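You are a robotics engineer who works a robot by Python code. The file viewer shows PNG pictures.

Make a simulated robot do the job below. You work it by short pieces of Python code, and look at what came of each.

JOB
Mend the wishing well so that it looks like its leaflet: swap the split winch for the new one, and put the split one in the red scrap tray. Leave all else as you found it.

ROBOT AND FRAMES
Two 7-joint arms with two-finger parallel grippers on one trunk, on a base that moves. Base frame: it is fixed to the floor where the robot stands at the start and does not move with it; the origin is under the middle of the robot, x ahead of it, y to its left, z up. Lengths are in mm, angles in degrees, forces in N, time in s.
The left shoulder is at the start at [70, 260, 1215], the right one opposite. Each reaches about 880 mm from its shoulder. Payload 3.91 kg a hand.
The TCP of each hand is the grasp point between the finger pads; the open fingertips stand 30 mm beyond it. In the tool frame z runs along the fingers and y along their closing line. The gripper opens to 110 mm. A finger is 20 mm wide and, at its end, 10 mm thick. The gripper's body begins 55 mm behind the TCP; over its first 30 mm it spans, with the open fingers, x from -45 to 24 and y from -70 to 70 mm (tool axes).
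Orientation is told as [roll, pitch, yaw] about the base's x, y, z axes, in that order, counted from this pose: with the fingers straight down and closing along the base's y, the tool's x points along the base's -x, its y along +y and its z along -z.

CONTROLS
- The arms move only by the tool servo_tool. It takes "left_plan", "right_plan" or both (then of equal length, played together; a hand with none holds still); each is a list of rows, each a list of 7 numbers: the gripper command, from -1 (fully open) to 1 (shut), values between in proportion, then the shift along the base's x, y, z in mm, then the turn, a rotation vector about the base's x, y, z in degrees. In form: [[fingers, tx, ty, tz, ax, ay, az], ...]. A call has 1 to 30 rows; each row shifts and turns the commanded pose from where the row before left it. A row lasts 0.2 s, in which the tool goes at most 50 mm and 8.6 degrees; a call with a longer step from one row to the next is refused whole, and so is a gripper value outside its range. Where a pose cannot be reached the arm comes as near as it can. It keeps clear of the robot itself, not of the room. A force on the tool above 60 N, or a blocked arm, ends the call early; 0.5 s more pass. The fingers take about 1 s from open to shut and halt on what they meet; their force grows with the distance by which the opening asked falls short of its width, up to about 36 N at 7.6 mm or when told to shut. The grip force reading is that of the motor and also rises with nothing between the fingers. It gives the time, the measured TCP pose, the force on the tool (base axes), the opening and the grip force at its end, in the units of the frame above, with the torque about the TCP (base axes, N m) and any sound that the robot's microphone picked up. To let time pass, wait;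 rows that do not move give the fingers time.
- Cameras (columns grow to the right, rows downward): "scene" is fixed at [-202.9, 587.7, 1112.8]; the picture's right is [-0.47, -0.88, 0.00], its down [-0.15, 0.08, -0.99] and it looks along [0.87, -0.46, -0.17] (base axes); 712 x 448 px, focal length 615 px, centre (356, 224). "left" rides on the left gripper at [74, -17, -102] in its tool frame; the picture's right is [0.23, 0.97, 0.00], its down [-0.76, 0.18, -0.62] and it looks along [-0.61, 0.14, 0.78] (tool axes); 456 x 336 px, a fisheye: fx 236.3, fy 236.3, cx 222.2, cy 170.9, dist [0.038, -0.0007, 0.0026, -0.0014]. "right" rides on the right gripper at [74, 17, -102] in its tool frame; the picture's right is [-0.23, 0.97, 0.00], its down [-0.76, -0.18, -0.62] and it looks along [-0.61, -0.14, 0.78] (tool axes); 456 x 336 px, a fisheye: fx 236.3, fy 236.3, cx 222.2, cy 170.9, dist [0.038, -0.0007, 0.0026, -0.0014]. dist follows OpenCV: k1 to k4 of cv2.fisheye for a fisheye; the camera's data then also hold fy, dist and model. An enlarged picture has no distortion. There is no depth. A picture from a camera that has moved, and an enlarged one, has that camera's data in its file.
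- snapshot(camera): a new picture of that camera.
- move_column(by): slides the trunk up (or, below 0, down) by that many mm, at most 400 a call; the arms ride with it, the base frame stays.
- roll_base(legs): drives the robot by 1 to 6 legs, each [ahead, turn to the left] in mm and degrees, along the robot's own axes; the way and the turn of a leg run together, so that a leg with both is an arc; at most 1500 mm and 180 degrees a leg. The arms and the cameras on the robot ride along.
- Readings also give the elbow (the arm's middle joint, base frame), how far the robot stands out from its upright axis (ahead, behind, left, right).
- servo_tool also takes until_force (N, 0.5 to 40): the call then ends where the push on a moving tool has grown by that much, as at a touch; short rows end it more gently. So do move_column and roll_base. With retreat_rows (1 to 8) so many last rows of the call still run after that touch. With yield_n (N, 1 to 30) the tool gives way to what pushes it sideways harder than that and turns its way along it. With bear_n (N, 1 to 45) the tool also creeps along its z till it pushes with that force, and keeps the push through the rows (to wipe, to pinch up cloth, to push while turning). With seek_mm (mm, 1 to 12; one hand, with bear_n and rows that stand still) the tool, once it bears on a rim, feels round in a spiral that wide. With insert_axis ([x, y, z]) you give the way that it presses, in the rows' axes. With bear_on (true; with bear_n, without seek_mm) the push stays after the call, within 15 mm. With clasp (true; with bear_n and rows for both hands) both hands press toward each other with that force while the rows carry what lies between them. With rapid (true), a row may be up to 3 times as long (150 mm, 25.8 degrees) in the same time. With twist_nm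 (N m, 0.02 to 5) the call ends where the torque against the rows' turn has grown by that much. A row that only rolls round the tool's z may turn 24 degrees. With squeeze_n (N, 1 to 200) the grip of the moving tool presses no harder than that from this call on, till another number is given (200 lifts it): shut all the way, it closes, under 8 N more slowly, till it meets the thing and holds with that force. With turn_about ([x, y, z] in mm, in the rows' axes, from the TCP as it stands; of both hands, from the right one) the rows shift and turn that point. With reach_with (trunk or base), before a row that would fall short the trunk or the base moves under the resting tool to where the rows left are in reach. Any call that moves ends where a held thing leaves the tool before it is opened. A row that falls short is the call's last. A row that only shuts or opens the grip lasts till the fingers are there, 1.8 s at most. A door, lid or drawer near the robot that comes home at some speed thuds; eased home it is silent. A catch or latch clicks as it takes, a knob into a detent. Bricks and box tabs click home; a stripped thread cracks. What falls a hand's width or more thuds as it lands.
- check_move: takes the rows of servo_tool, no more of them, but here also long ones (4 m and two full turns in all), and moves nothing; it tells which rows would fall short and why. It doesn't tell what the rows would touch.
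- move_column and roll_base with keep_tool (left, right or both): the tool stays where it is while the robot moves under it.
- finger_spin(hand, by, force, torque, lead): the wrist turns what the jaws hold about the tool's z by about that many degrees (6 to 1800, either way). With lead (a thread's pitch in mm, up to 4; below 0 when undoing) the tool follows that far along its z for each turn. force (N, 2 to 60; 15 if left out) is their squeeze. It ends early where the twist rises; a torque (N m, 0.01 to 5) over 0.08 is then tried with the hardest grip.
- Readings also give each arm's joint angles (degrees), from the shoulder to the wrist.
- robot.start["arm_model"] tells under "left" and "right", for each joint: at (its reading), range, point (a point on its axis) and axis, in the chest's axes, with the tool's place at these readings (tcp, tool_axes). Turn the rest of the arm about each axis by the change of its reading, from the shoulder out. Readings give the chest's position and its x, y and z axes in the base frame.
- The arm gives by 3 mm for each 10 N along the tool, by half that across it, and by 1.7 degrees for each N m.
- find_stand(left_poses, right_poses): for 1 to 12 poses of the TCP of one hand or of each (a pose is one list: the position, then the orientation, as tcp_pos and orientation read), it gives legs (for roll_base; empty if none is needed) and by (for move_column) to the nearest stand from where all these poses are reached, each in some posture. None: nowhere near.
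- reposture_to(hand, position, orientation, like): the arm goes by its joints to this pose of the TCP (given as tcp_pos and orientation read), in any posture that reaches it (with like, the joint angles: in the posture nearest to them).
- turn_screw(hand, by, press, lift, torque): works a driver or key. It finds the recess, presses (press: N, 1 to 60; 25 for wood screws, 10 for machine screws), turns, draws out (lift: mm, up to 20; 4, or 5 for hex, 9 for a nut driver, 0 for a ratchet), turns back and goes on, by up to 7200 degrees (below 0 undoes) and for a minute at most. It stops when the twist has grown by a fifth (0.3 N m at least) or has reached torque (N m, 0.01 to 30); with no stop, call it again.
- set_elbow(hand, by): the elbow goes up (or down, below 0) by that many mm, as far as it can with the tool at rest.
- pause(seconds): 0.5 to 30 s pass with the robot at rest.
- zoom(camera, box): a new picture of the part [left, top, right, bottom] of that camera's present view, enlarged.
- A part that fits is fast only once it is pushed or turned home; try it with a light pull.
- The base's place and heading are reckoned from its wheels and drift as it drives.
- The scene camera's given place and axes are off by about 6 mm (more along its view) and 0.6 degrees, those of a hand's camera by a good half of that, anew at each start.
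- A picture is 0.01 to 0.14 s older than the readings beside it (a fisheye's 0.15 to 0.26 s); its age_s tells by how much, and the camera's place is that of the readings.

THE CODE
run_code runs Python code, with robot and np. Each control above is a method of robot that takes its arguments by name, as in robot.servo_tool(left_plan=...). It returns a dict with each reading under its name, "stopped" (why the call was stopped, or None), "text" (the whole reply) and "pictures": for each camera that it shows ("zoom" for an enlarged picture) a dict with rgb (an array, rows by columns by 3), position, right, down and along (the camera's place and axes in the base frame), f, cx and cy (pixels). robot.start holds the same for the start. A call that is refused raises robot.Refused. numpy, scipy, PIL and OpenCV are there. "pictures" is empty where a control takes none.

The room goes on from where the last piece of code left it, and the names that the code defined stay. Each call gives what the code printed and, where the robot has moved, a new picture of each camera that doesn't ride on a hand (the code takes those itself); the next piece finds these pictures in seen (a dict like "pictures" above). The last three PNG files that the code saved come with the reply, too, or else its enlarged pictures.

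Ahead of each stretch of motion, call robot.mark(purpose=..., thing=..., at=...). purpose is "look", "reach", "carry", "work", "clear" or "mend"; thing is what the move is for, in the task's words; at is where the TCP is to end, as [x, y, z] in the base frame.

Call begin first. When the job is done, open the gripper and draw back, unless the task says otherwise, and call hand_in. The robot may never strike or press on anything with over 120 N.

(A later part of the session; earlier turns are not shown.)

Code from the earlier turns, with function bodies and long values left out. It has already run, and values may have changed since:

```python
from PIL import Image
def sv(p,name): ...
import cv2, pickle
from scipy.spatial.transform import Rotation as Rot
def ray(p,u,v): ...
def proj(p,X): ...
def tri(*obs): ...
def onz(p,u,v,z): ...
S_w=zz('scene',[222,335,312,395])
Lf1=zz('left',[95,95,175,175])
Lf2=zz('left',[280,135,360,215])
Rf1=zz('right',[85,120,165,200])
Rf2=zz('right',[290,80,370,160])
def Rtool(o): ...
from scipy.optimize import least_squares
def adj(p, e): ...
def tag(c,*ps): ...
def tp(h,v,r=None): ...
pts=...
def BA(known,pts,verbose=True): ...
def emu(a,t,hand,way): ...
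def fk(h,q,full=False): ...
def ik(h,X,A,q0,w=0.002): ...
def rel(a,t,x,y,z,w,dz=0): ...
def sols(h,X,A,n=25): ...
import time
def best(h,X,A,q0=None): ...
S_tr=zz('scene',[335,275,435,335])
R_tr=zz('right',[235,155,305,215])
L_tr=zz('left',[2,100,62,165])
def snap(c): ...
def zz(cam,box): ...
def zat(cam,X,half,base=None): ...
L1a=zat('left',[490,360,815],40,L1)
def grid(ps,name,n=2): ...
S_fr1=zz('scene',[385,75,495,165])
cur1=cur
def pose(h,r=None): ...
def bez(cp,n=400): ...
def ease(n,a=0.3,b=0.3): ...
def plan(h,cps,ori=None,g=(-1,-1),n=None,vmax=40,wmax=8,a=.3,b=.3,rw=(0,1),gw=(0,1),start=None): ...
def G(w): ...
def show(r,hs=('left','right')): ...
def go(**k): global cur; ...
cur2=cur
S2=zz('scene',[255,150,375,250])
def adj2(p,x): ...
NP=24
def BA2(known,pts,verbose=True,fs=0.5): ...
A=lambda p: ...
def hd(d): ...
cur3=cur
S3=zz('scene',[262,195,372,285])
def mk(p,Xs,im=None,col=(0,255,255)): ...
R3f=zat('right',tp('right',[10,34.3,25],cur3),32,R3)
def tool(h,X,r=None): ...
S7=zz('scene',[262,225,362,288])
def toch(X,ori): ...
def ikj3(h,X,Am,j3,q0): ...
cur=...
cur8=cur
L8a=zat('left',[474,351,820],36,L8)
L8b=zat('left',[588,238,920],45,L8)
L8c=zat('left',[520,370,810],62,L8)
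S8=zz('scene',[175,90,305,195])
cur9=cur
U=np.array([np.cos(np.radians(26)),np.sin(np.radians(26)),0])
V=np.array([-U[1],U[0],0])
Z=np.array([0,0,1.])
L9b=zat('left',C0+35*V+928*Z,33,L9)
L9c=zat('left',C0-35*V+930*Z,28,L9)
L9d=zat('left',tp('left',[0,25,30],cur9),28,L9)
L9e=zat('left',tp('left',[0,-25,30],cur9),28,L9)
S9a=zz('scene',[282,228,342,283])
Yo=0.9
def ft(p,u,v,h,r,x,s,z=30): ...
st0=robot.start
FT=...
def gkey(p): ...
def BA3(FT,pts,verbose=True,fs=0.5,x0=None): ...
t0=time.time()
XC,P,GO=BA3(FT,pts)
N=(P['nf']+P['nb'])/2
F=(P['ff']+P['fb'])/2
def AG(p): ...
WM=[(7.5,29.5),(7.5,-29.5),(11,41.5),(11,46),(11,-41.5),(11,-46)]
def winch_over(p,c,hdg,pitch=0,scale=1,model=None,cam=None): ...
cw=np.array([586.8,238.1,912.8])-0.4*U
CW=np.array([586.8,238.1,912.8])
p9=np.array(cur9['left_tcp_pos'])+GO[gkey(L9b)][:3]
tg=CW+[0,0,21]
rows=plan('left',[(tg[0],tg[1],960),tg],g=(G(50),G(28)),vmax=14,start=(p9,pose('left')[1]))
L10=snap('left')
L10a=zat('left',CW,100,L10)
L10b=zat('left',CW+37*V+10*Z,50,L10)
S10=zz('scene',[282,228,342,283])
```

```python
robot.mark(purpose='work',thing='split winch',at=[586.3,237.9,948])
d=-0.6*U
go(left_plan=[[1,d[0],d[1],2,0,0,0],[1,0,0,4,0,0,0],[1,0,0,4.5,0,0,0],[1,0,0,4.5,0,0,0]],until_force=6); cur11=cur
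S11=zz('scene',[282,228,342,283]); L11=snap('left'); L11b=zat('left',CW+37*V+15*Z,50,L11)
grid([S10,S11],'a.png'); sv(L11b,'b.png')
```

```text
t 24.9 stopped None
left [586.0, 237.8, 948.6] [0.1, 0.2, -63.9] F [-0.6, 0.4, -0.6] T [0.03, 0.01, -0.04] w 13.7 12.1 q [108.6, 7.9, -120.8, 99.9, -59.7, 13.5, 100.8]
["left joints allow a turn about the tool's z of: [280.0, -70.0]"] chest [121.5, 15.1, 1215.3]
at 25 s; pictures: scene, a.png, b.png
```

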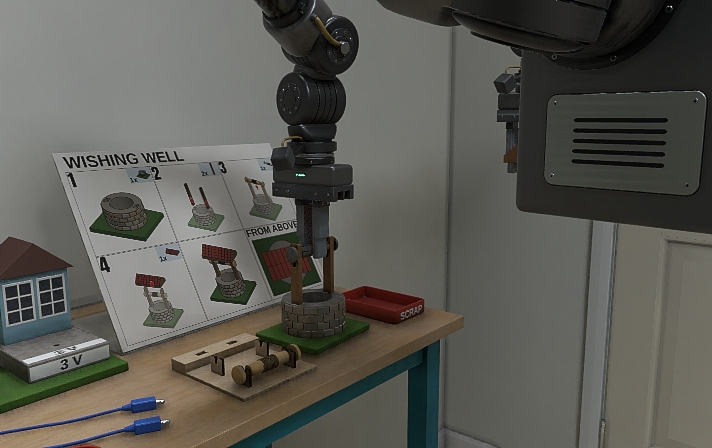

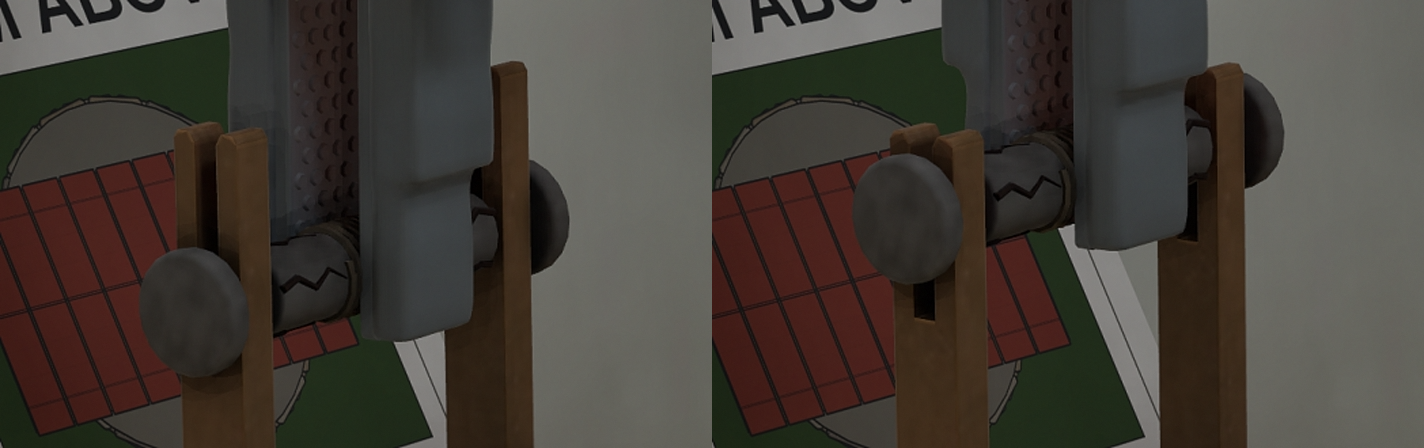

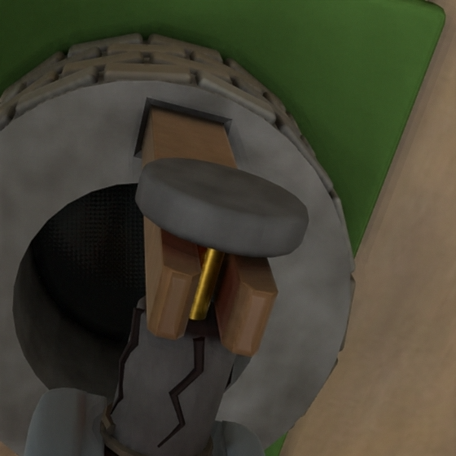

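```python
c1=tri((AG(S_tr),425,266),(AG(L_tr),258,153),(AG(R_tr),279,136)); c2=tri((AG(S_tr),636,181),(AG(L_tr),93,181),(AG(R_tr),67,243))
c3=onz(AG(S_tr),205,88,c2[0][2]); c4=onz(AG(L8b),299,266,c2[0][2]); c1b=onz(AG(L8b),14,200,c2[0][2])
print(c1,c2,c3,c4,c1b); TC=(c1[0]+c2[0]+c3+c4)/4; print(TC,np.degrees(np.arctan2(*(c4-c1b)[[1,0]])))
p0,r0=pose('left')
up=[[1,0,0,6,0,0,0],[1,0,0,12,0,0,0],[1,0,0,18,0,0,0]]
arc=plan('left',[p0+[0,0,75],(TC[0],TC[1],1030),(TC[0],TC[1],960),(TC[0],TC[1],850)],ori=[0,0,-157.3],g=(1,1),start=(p0+[0,0,36],r0),a=.1,b=.3,rw=(0.03,.75),wmax=8.3)
pp=p0+[0,0,36]+np.cumsum(np.array(arc)[:,1:4],0); print(np.c_[((pp-CW)@np.array([U,V]).T).round(0),pp[:,2].round(0),np.cumsum(np.array(arc)[:,6]).round(0)])
print(robot.check_move(left_plan=up+arc+[[1,0,0,-17,0,0,0]])['text'])
```

```text
(array([566.3, 114.5, 823.1]), [1.2, 1.9, 1.1]) (array([597.4,  38.6, 823.3]), [0.6, 1.0, 1.2]) [713.3  85.4 823.3] [679.3 158.3 823.3] [565.7 113.8 823.3]
[639.075  99.2   823.25 ] 21.39153799451654
[[-1.000e+00 -1.000e+00  9.910e+02 -0.000e+00]
 [-2.000e+00 -1.200e+01  1.001e+03 -6.000e+00]
 [-3.000e+00 -2.800e+01  1.007e+03 -1.400e+01]
 [-5.000e+00 -4.500e+01  1.010e+03 -2.200e+01]
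 [-6.000e+00 -6.300e+01  1.009e+03 -3.100e+01]
 [-8.000e+00 -8.000e+01  1.006e+03 -3.900e+01]
 [-9.000e+00 -9.600e+01  1.000e+03 -4.700e+01]
 [-1.100e+01 -1.110e+02  9.900e+02 -5.500e+01]
 [-1.200e+01 -1.230e+02  9.780e+02 -6.300e+01]
 [-1.300e+01 -1.330e+02  9.630e+02 -7.200e+01]
 [-1.300e+01 -1.390e+02  9.470e+02 -8.000e+01]
 [-1.400e+01 -1.430e+02  9.300e+02 -8.800e+01]
 [-1.400e+01 -1.460e+02  9.130e+02 -9.300e+01]
 [-1.400e+01 -1.470e+02  8.960e+02 -9.300e+01]
 [-1.400e+01 -1.480e+02  8.810e+02 -9.300e+01]
 [-1.400e+01 -1.480e+02  8.700e+02 -9.300e+01]
 [-1.400e+01 -1.480e+02  8.600e+02 -9.300e+01]
 [-1.400e+01 -1.480e+02  8.540e+02 -9.300e+01]
 [-1.400e+01 -1.480e+02  8.500e+02 -9.300e+01]]
every row is in reach
at 25 s; pictures: scene
```

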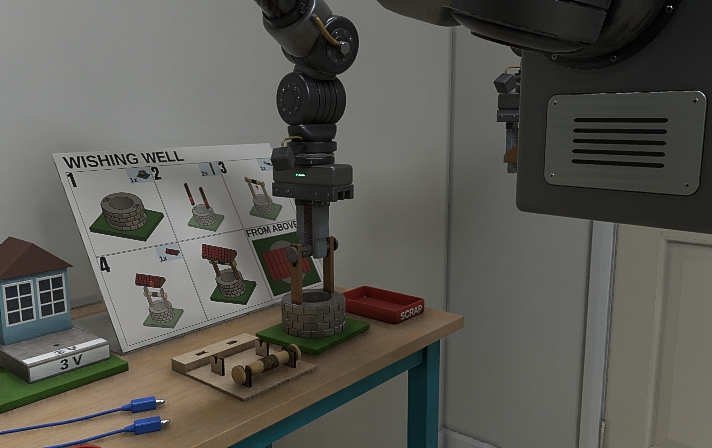

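```python
robot.mark(purpose='carry',thing='split winch',at=[639,99,835])
arc=plan('left',[p0+[0,0,75],(TC[0],TC[1],1030),(TC[0],TC[1],960),(TC[0],TC[1],846)],ori=[0,0,-158],g=(1,1),start=(p0+[0,0,36],r0),a=.1,b=.3,rw=(0.03,.8),wmax=8.4)
go(left_plan=up+arc); cur12=cur
L12=snap('left'); S12=zz('scene',[325,255,435,335])
if cur['stopped'] is None and np.linalg.norm(np.array(cur['left_tcp_pos'])-[639,99,846])<4:
    go(left_plan=[[1,0,0,-3,0,0,0]]*2+[[1,0,0,-2,0,0,0]]*4,until_force=2.5)
S13=zz('scene',[325,255,435,335]); L13=snap('left'); L13a=zat('left',[639,99,812],90,L13)
grid([S12,S13],'a.png'); sv(L13a,'b.png')
```

```text
t 29.8 stopped None
left [640.2, 99.8, 845.2] [0.1, 0.0, -158.2] F [0.6, -1.4, 0.1] T [0.03, -0.04, 0.0] w 13.7 11.5 q [91.9, -15.1, -120.3, 66.6, -61.9, 13.4, 0.6]
["left joints allow a turn about the tool's z of: [190.0, -180.0]"] chest [121.4, 16.5, 1212.5]
t 31.6 stopped stopped in row 6 (left hand): the force on the tool changed by as much as was asked; the commanded pose now lies on the row's line, as far along as the tool got
left [639.9, 99.2, 833.8] [0.1, 0.0, -158.2] F [0.0, 0.0, 0.5] T [0.02, 0.02, -0.01] w 13.7 11.5 q [90.7, -15.3, -121.1, 65.5, -61.3, 13.0, 0.1]
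["left joints allow a turn about the tool's z of: [190.0, -180.0]", "stopped in row 6 (left hand): the force on the tool changed by as much as was asked; the commanded pose now lies on the row's line, as far along as the tool got"] chest [121.4, 16.5, 1212.4]
at 32 s; pictures: scene, a.png, b.png
```

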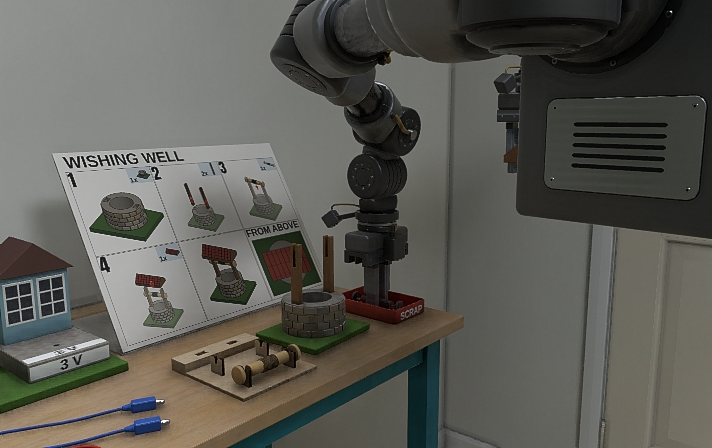

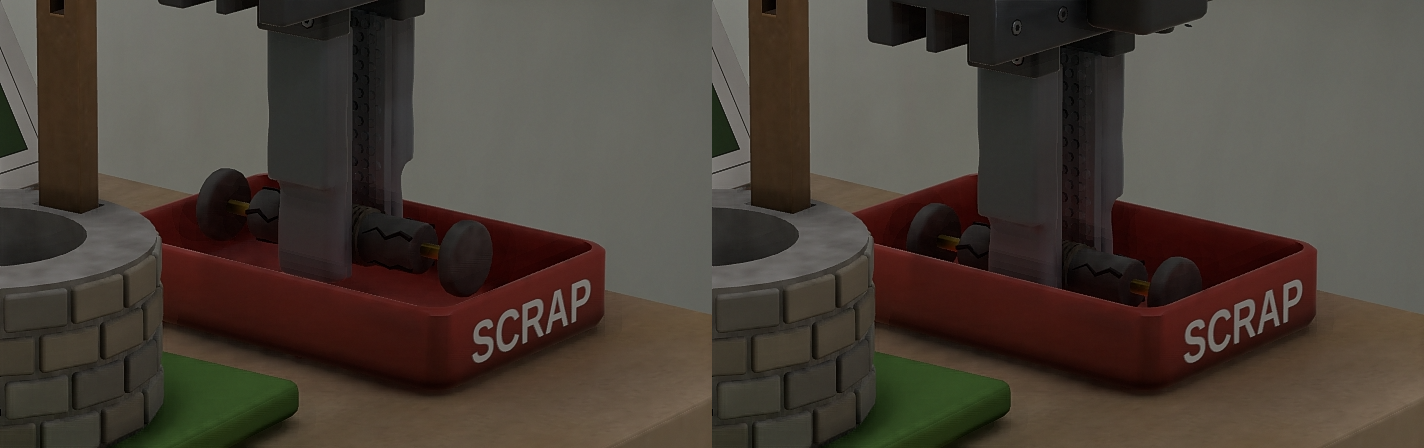

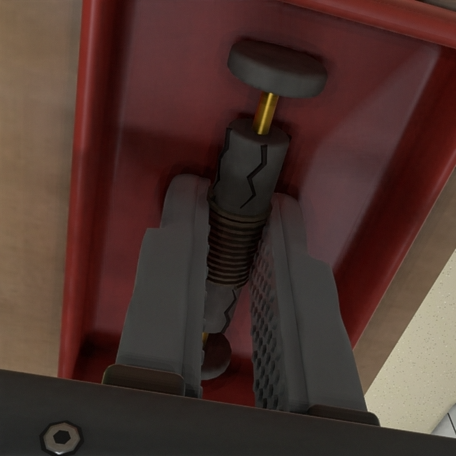

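```python
WM=[(7.5,29.5),(7.5,-29.5),(10.8,42),(10.8,46),(10.8,-42),(10.8,-46)]
CN=np.array([476.2,350.7,821.0]); HN=21.7
grid([winch_over(L8a,CN,HN,scale=1.5),winch_over(L1a,CN,HN,scale=1.5)],'a.png')
Image.fromarray(winch_over(S_w,CN,HN,scale=2)).save('b.png')
```

```text
at 32 s; pictures: a.png, b.png
```

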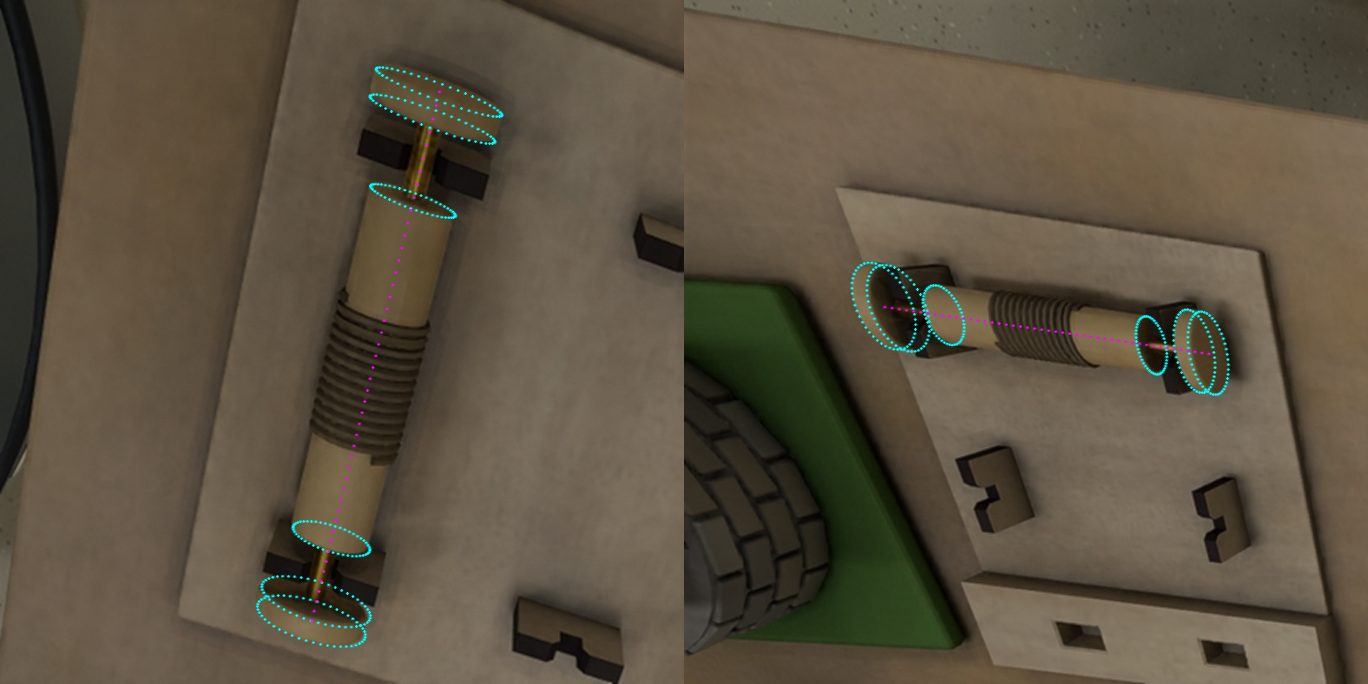

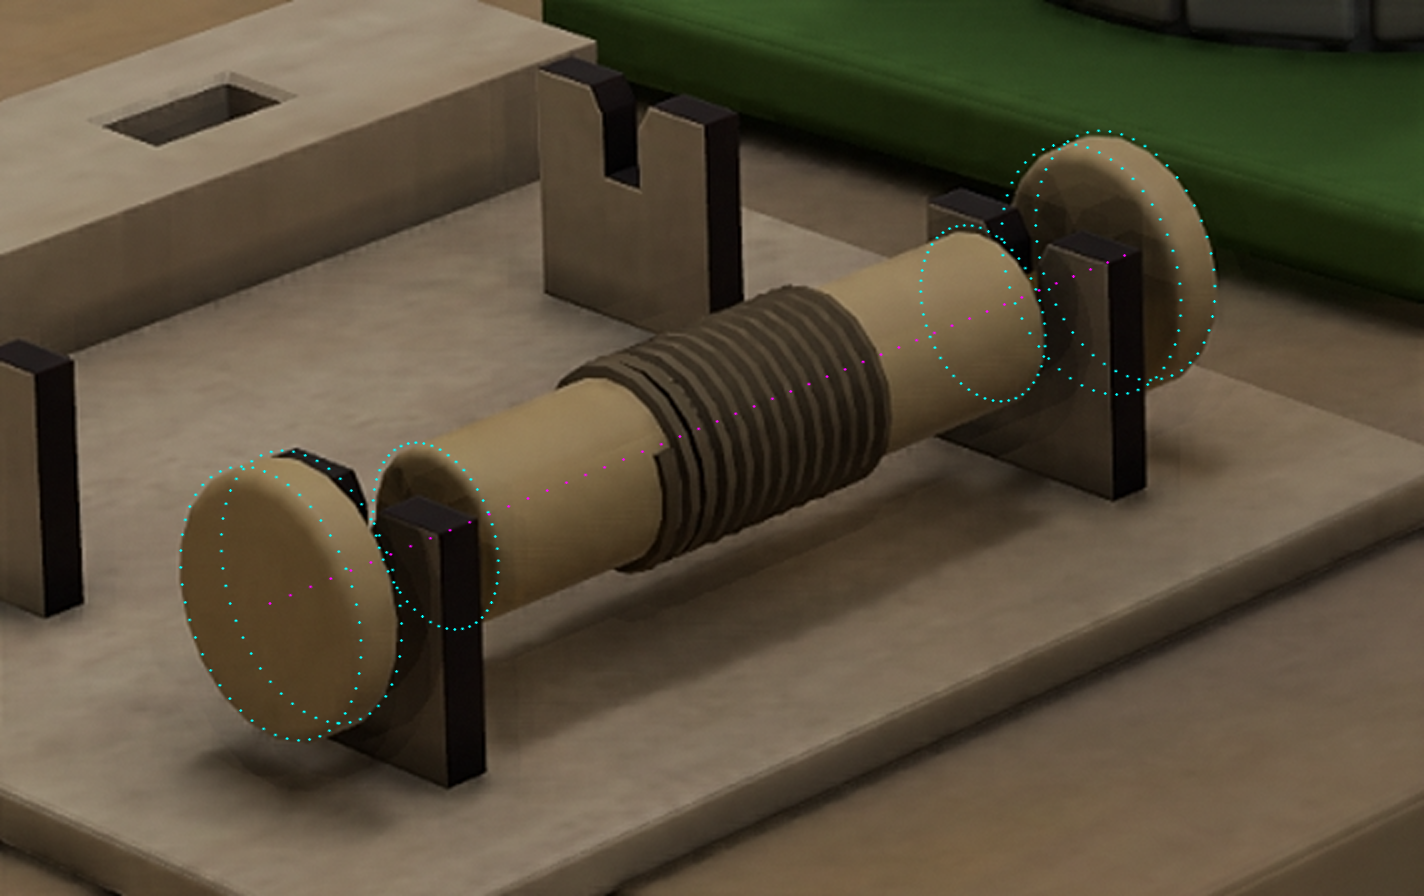

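```python
CN=np.array([476.2,350.7,820.8])
p0,r0=pose('left')
op=[[G(32),0,0,0,0,0,0]]
up=[[G(32),0,0,8,0,0,0],[G(32),0,0,20,0,0,0],[G(32),0,0,32,0,0,0]]
s0=p0+[0,0,60]
arc=plan('left',[s0+[0,0,130],(560,150,1060),(CN[0],CN[1],1050),(CN[0],CN[1],960),(CN[0],CN[1],872)],ori=[0,0,HN-90],g=(G(32),G(40)),start=(s0,r0),a=0,b=.3,rw=(0.05,.85),wmax=8.4,vmax=42)
pp=s0+np.cumsum(np.array(arc)[:,1:4],0); np.set_printoptions(suppress=True); print(np.c_[((pp-CW)@np.array([U,V]).T).round(0),pp[:,2].round(0),np.cumsum(np.array(arc)[:,6]).round(0)])
ck=robot.check_move(left_plan=op+up+arc)['text']; print(ck)
```

```text
[[ -15. -145.  928.    2.]
 [ -19. -135.  960.   10.]
 [ -25. -116.  988.   19.]
 [ -31.  -89. 1008.   27.]
 [ -37.  -58. 1020.   35.]
 [ -42.  -25. 1026.   43.]
 [ -46.    9. 1026.   51.]
 [ -48.   43. 1021.   59.]
 [ -50.   75. 1011.   67.]
 [ -51.  105.  994.   75.]
 [ -51.  128.  969.   83.]
 [ -50.  142.  940.   90.]
 [ -50.  148.  915.   90.]
 [ -50.  149.  894.   90.]
 [ -50.  150.  880.   90.]
 [ -50.  150.  872.   90.]]
every row is in reach
at 32 s; pictures: scene
```

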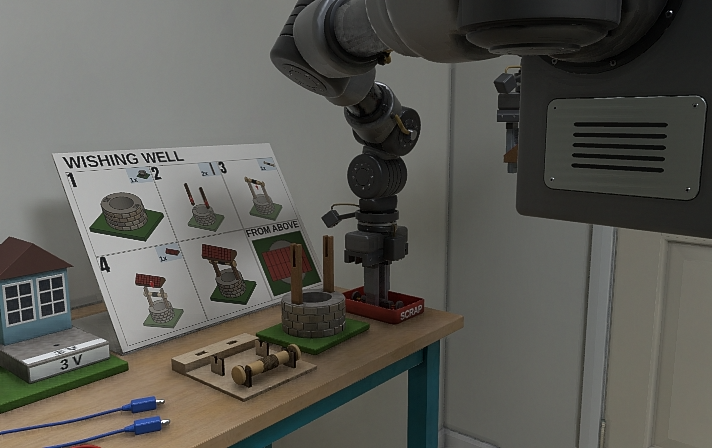

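```python
robot.mark(purpose='clear',thing='split winch',at=s0.tolist())
go(left_plan=op)
robot.mark(purpose='reach',thing='new winch',at=[CN[0],CN[1],872])
go(left_plan=up+arc); cur14=cur
L14=snap('left'); Un=np.array([np.cos(np.radians(HN)),np.sin(np.radians(HN)),0]); Vn=np.array([-Un[1],Un[0],0])
L14a=zat('left',CN+32*Vn,36,L14); L14b=zat('left',CN-30*Vn,30,L14); S14=zz('scene',[222,325,312,395]); S14t=zz('scene',[262,225,432,335])
grid([winch_over(L14a,CN,HN,scale=1.5),winch_over(L14b,CN,HN,scale=1.5)],'a.png'); grid([S14,S14t],'b.png')
print(tool('left',CN).round(2))
```

```text
t 32.1 stopped None
left [639.4, 99.3, 833.8] [0.1, 0.0, -158.2] F [0.8, -0.2, 0.2] T [-0.01, 0.01, -0.01] w 31.7 0.0 q [90.7, -15.3, -121.0, 65.7, -61.4, 12.9, 0.2]
["left joints allow a turn about the tool's z of: [190.0, -180.0]"] chest [121.3, 16.5, 1212.4]
t 36.4 stopped None
left [476.0, 351.1, 871.2] [-0.2, 0.0, -68.5] F [0.8, -0.9, 0.0] T [-0.03, -0.01, -0.05] w 39.7 0.0 q [97.8, 31.2, -120.2, 119.8, -63.7, -6.6, 91.1]
["left joints allow a turn about the tool's z of: [260.0, -80.0]"] chest [121.6, 16.9, 1213.9]
[-0.45  0.22 50.4 ]
at 36 s; pictures: scene, a.png, b.png
```

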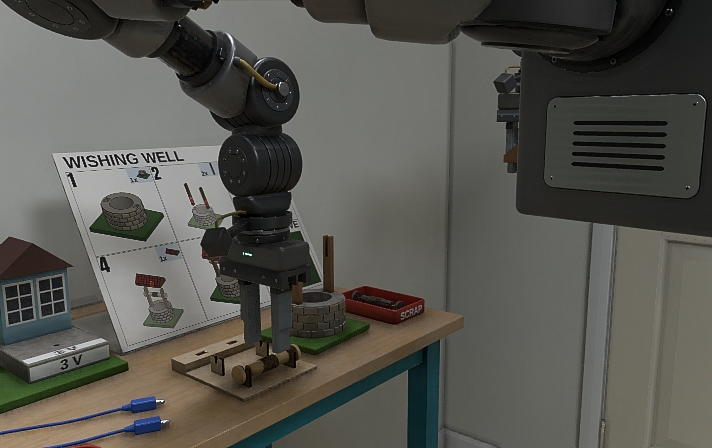

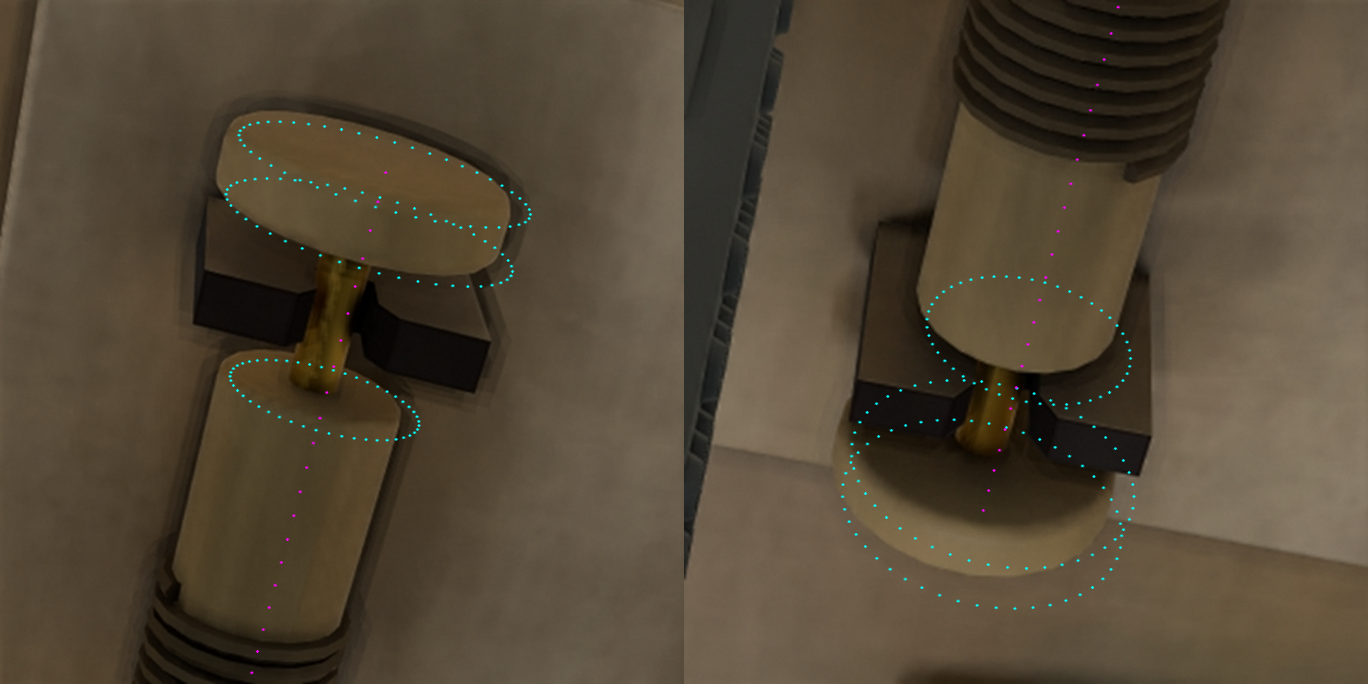

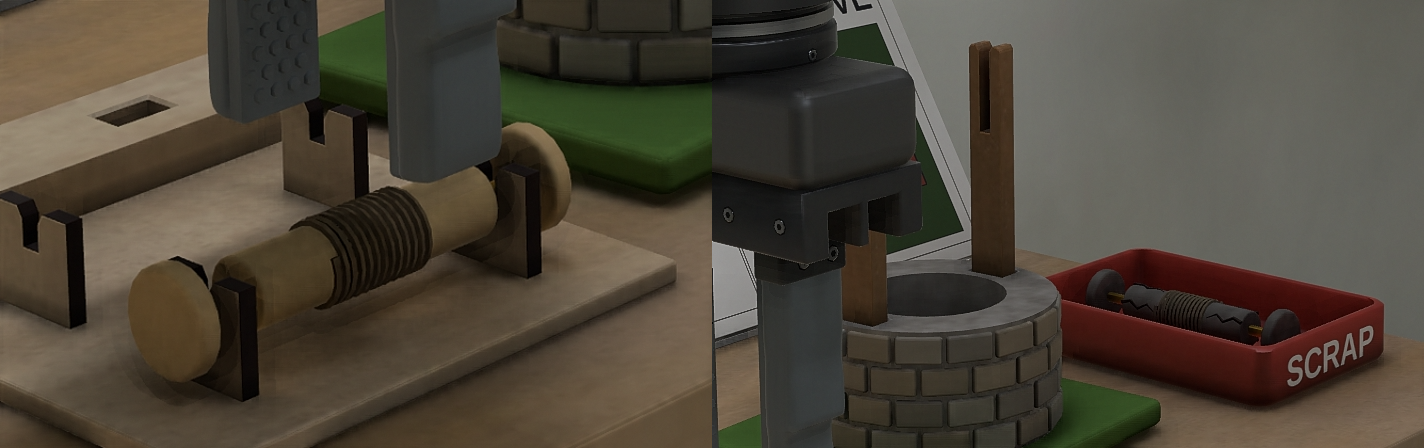

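```python
w=cur14['left_gripper_width']/2+Yo
Xs=[tp('left',[x,y,30],cur14) for x in (10,-10) for y in (w,-w)]
im=mk(S14,Xs); Image.fromarray(winch_over(dict(S14,rgb=im),CN,HN,scale=2)).save('b.png')
def fit_winch(ps,c0,h0,p0=0,fixz=False,model=None,rng_=10,verbose=True,keep=None):
    # edge fit of silhouettes: drum sides, drum ends, disc rims
    from scipy.ndimage import map_coordinates, gaussian_filter
    ims=[gaussian_filter(p['rgb'].astype(float),(1,1,0)) for p in ps]; qs=[AG(p) for p in ps]
    def samples(x,q):
        c=x[:3]; h=np.radians(x[3]); ax=np.array([-np.sin(h),np.cos(h),np.tan(np.radians(x[4]))]); ax/=np.linalg.norm(ax); e1=np.array([np.cos(h),np.sin(h),0]); e2=np.cross(e1,ax)
        d=q['position']-c; dp=d-(d@ax)*ax; D=np.linalg.norm(dp); n=dp/D; m=np.cross(ax,n); out=[]
        for r_,ss in ((7.5,np.r_[np.linspace(15,27,6),-np.linspace(15,27,6)]),):
            a=np.arccos(r_/D)
            for sg in (1,-1):
                for s in ss: 
                    X=c+s*ax+r_*(np.cos(a)*n+sg*np.sin(a)*m); out.append((X,X+ax*.1))
        for r_,s,side in ((10.6,45.8,-1),(10.6,42.2,1),(10.6,-45.8,1),(7.3,-29.4,1)):
            for t in np.linspace(-1.2,1.2,11):
                f=lambda t: c+s*ax+r_*side*(np.cos(t)*n+np.sin(t)*m)
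                out.append((f(t),f(t+.01)))
        return out
    x=np.r_[c0,h0,p0]
    for it,R_ in enumerate((rng_,rng_*.6,rng_*.4,rng_*.3)):
        T=[]
        for im,q,p in zip(ims,qs,ps):
            for j,(X,X2) in enumerate(samples(x,q)):
                if keep and not keep(j): continue
                a=proj(q,X); t=proj(q,X2)-a; t/=np.linalg.norm(t); nn=np.array([-t[1],t[0]])
                if min(a)<R_+2 or a[0]>im.shape[1]-R_-3 or a[1]>im.shape[0]-R_-3: continue
                ss=np.arange(-R_,R_+.1,.25); L_=a+ss[:,None]*nn
                pr=np.array([map_coordinates(im[...,k],[L_[:,1],L_[:,0]],order=1) for k in range(3)]); g=np.linalg.norm(np.gradient(pr,axis=1),axis=0)*4
                k=np.argmax(g*np.exp(-(ss/R_)**2*.7))
                if g[k]>2: T.append((q,j,L_[k],nn,p))
        def res(y):
            S_={id(q):samples(y,q) for q in qs}
            return np.r_[[(proj(q,S_[id(q)][j][0])-e)@nn for q,j,e,nn,p in T],(y[4]-p0)/.1,(y[2]-c0[2])*(100 if fixz else .05)]
        s=least_squares(res,x,loss='cauchy',f_scale=1.); x=s.x
    if verbose: print('fit',x.round(2),'n',len(T),'med',np.median(np.abs(s.fun)).round(2))
    return x,T
x,T=fit_winch([L14a,L14b],CN-0.9*Un-[0,0,3],HN)
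print('tool',tool('left',x[:3],cur14).round(2))
grid([winch_over(L14a,x[:3],x[3],scale=1.5),winch_over(L14b,x[:3],x[3],scale=1.5)],'a.png')
x9,T=fit_winch([L9b,L9c],CW,26.15); print('old',tool('left',x9[:3],cur9).round(2))
```

```text
fit [475.18 350.49 818.06  21.53   0.03] n 64 med 0.74
tool [-0.26 -0.8  53.14]
fit [586.53 237.91 912.97  26.16  -0.01] n 54 med 0.58
old [-0.27 -1.63 68.52]
at 36 s; pictures: b.png, a.png
```

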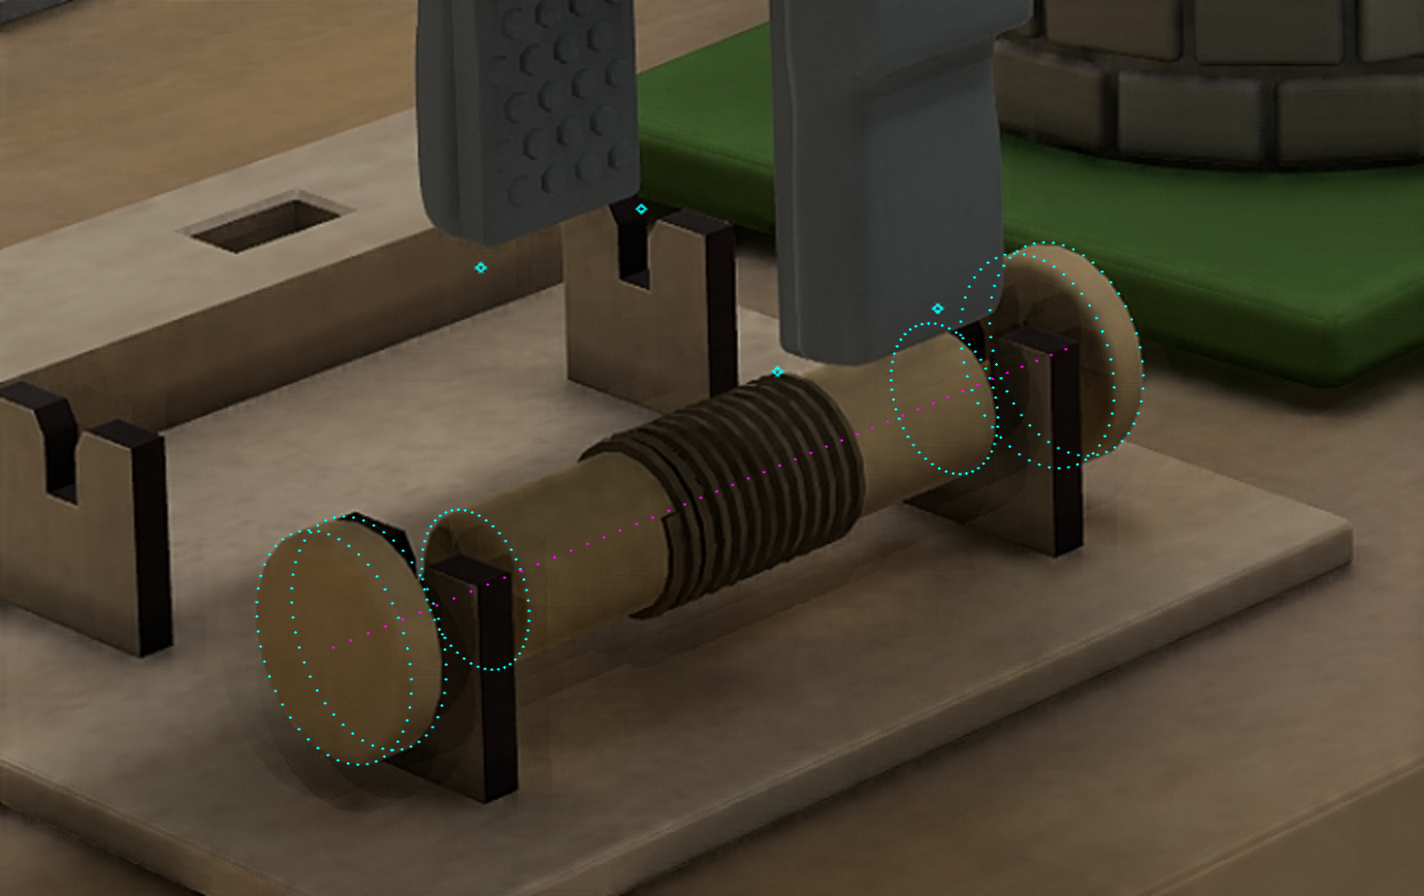

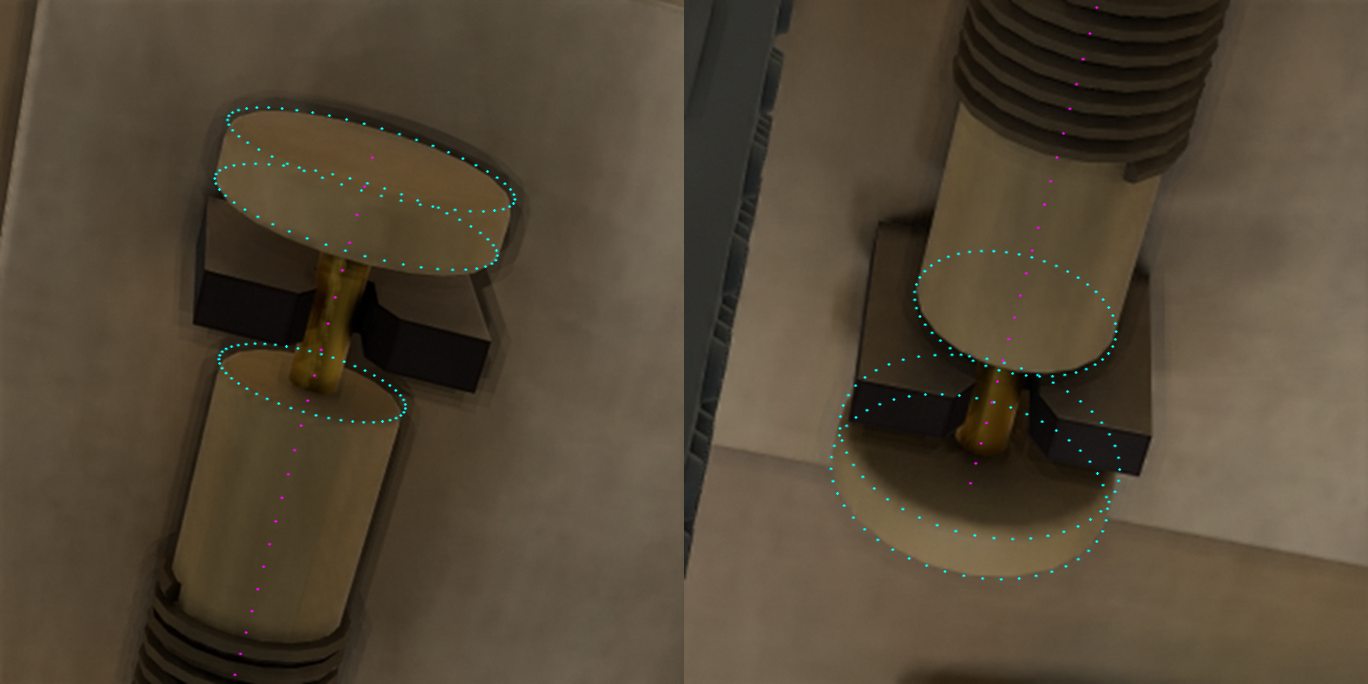

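```python
p0,r0=pose('left'); d=Rtool(cur['left_orientation'])@np.array([-0.26,-0.8,53.14-20.9]); tg=p0+d
robot.mark(purpose='reach',thing='new winch',at=tg.round(1).tolist())
rows=plan('left',[(tg[0],tg[1],p0[2]-12),tg],g=(G(40),G(26)),vmax=11)
rows.append([1,0,0,0,0,0,0])
go(left_plan=rows,squeeze_n=16); cur15=cur
L15=snap('left'); L15a=zat('left',tp('left',[0,0,21],cur15),100,L15); L15b=zat('left',tp('left',[37,0,11],cur15),50,L15); S15=zz('scene',[222,325,312,395])
grid([L10a,L10b,L15a,L15b],'a.png'); Image.fromarray(winch_over(S15,CN,HN,scale=2)).save('b.png')
```

```text
t 38.7 stopped None
left [475.2, 351.1, 841.5] [-0.2, 0.1, -68.5] F [3.4, 1.0, 0.3] T [0.03, -0.04, -0.04] w 14.0 13.0 q [93.6, 30.6, -121.0, 117.1, -62.3, -9.8, 89.0]
["left joints allow a turn about the tool's z of: [260.0, -80.0]"] chest [121.9, 17.1, 1213.9]
at 39 s; pictures: scene, a.png, b.png
```

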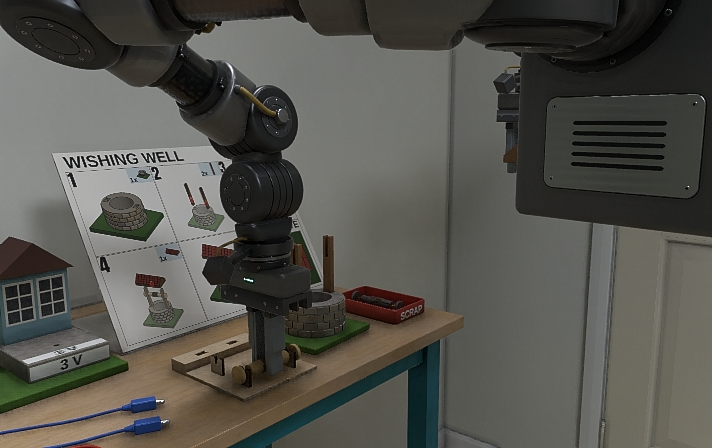

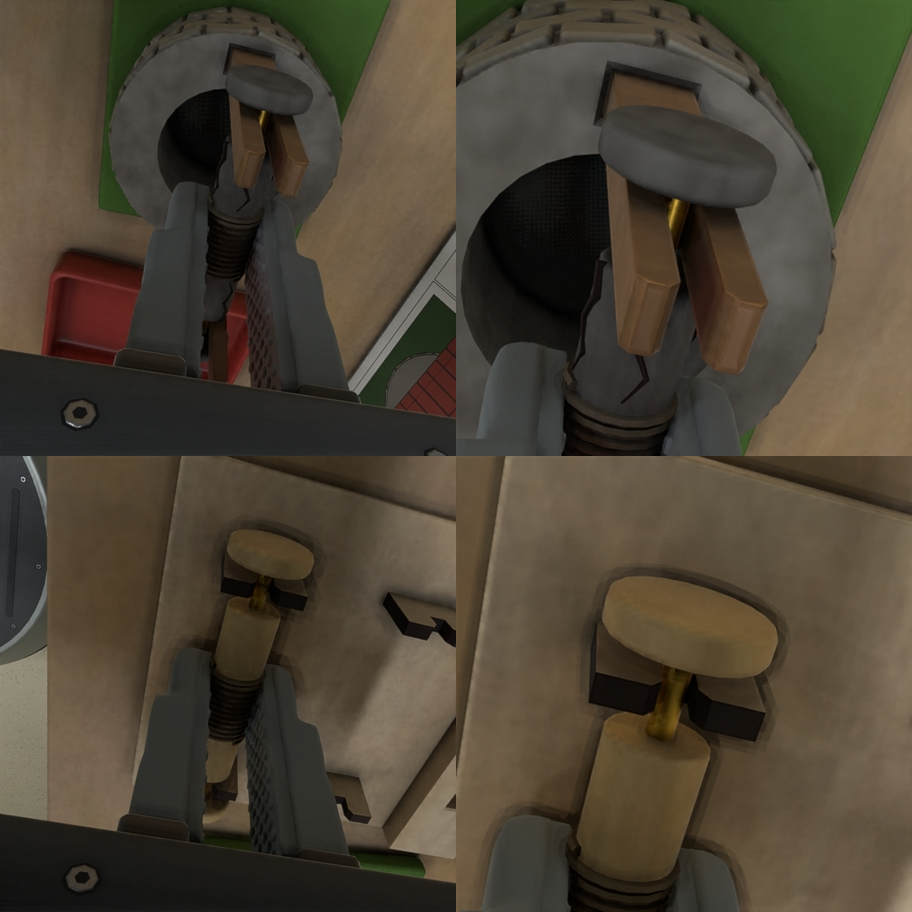

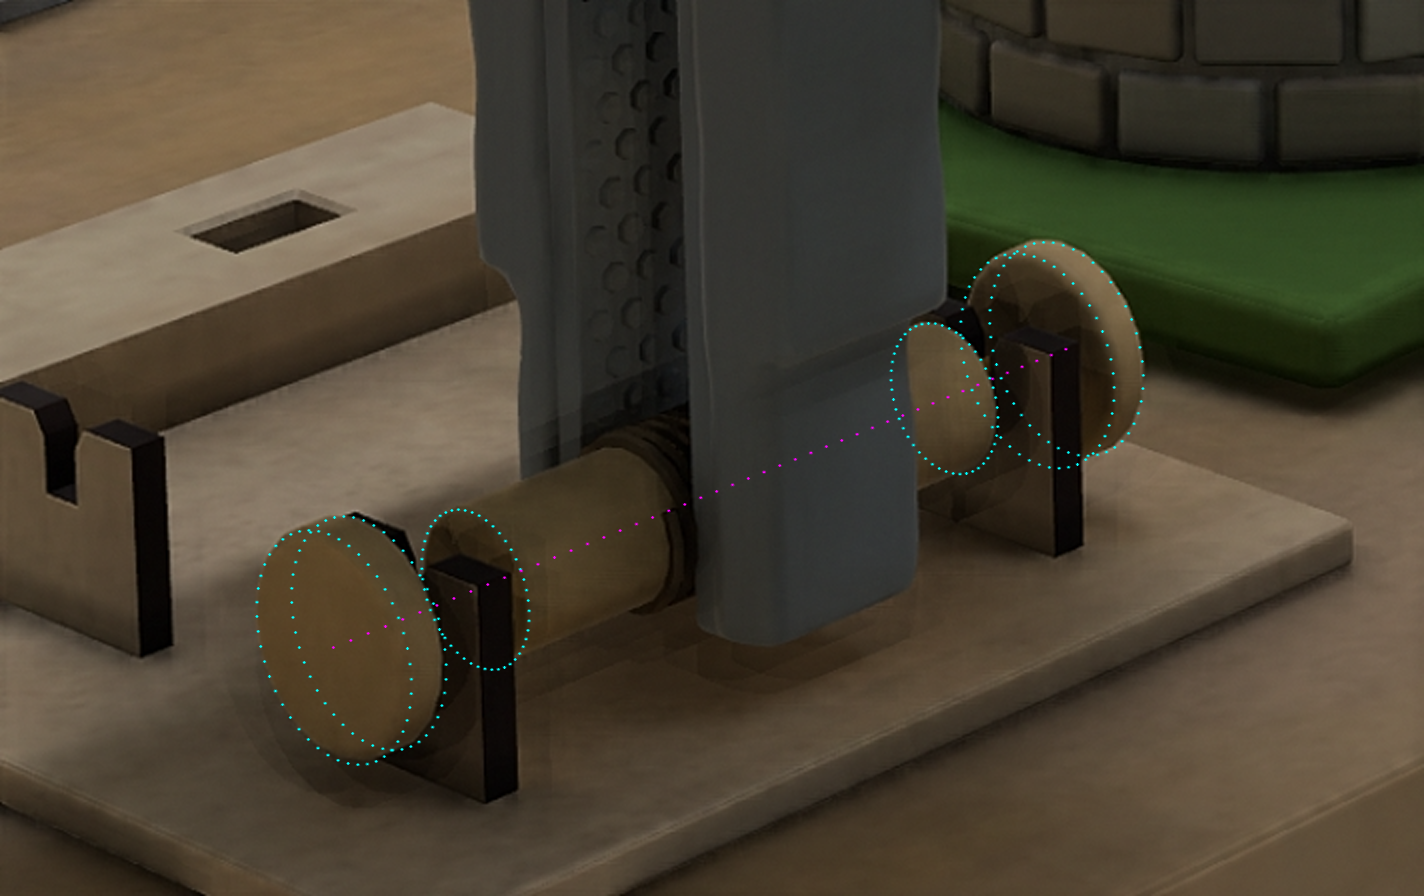

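```python
p0,r0=pose('left'); d=0.5*Un
up=[[1,d[0],d[1],2,0,0,0],[1,0,0,5,0,0,0],[1,0,0,10,0,0,0],[1,0,0,20,0,0,0]]
s0=p0+d+[0,0,37]; tg=np.array([586.1,237.7,979])
arc=plan('left',[s0+[0,0,140],(500,325,1040),(tg[0],tg[1],1030),tg],ori=[0,0,-63.85],g=(1,1),start=(s0,r0),a=0.05,b=.45,rw=(0.05,.85),vmax=36)
pp=s0+np.cumsum(np.array(arc)[:,1:4],0); print(np.c_[((pp-CW)@np.array([U,V]).T).round(0),pp[:,2].round(0)].tolist())
ck=robot.check_move(left_plan=up+arc)['text']; print(ck)
if ck=='every row is in reach':
    robot.mark(purpose='carry',thing='new winch',at=tg.tolist())
    go(left_plan=up+arc); cur16=cur
    L16=snap('left'); L16a=zat('left',tp('left',[0,0,28],cur16),100,L16); L16b=zat('left',tp('left',[36,0,28],cur16),45,L16); L16c=zat('left',tp('left',[-36,0,33],cur16),30,L16); S16=zz('scene',[280,205,345,265])
    grid([L16a,L16b,L16c],'a.png',3); Image.fromarray(S16['rgb']).resize((1424,896),Image.BICUBIC).save('b.png')
```

```text
[[-50.0, 149.0, 913.0], [-49.0, 145.0, 948.0], [-45.0, 135.0, 980.0], [-39.0, 114.0, 1007.0], [-29.0, 84.0, 1020.0], [-18.0, 51.0, 1020.0], [-9.0, 26.0, 1012.0], [-4.0, 9.0, 1000.0], [-1.0, 1.0, 987.0], [-1.0, -0.0, 979.0]]
every row is in reach
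t 42.0 stopped None
left [585.1, 236.9, 978.7] [0.1, -0.3, -63.8] F [-0.1, -0.3, 0.1] T [0.04, -0.03, 0.0] w 13.6 13.4 q [108.0, 10.6, -111.9, 100.2, -68.5, 14.0, 99.3]
["left joints allow a turn about the tool's z of: [280.0, -70.0]"] chest [120.3, 16.6, 1212.4]
at 42 s; pictures: scene, a.png, b.png
```

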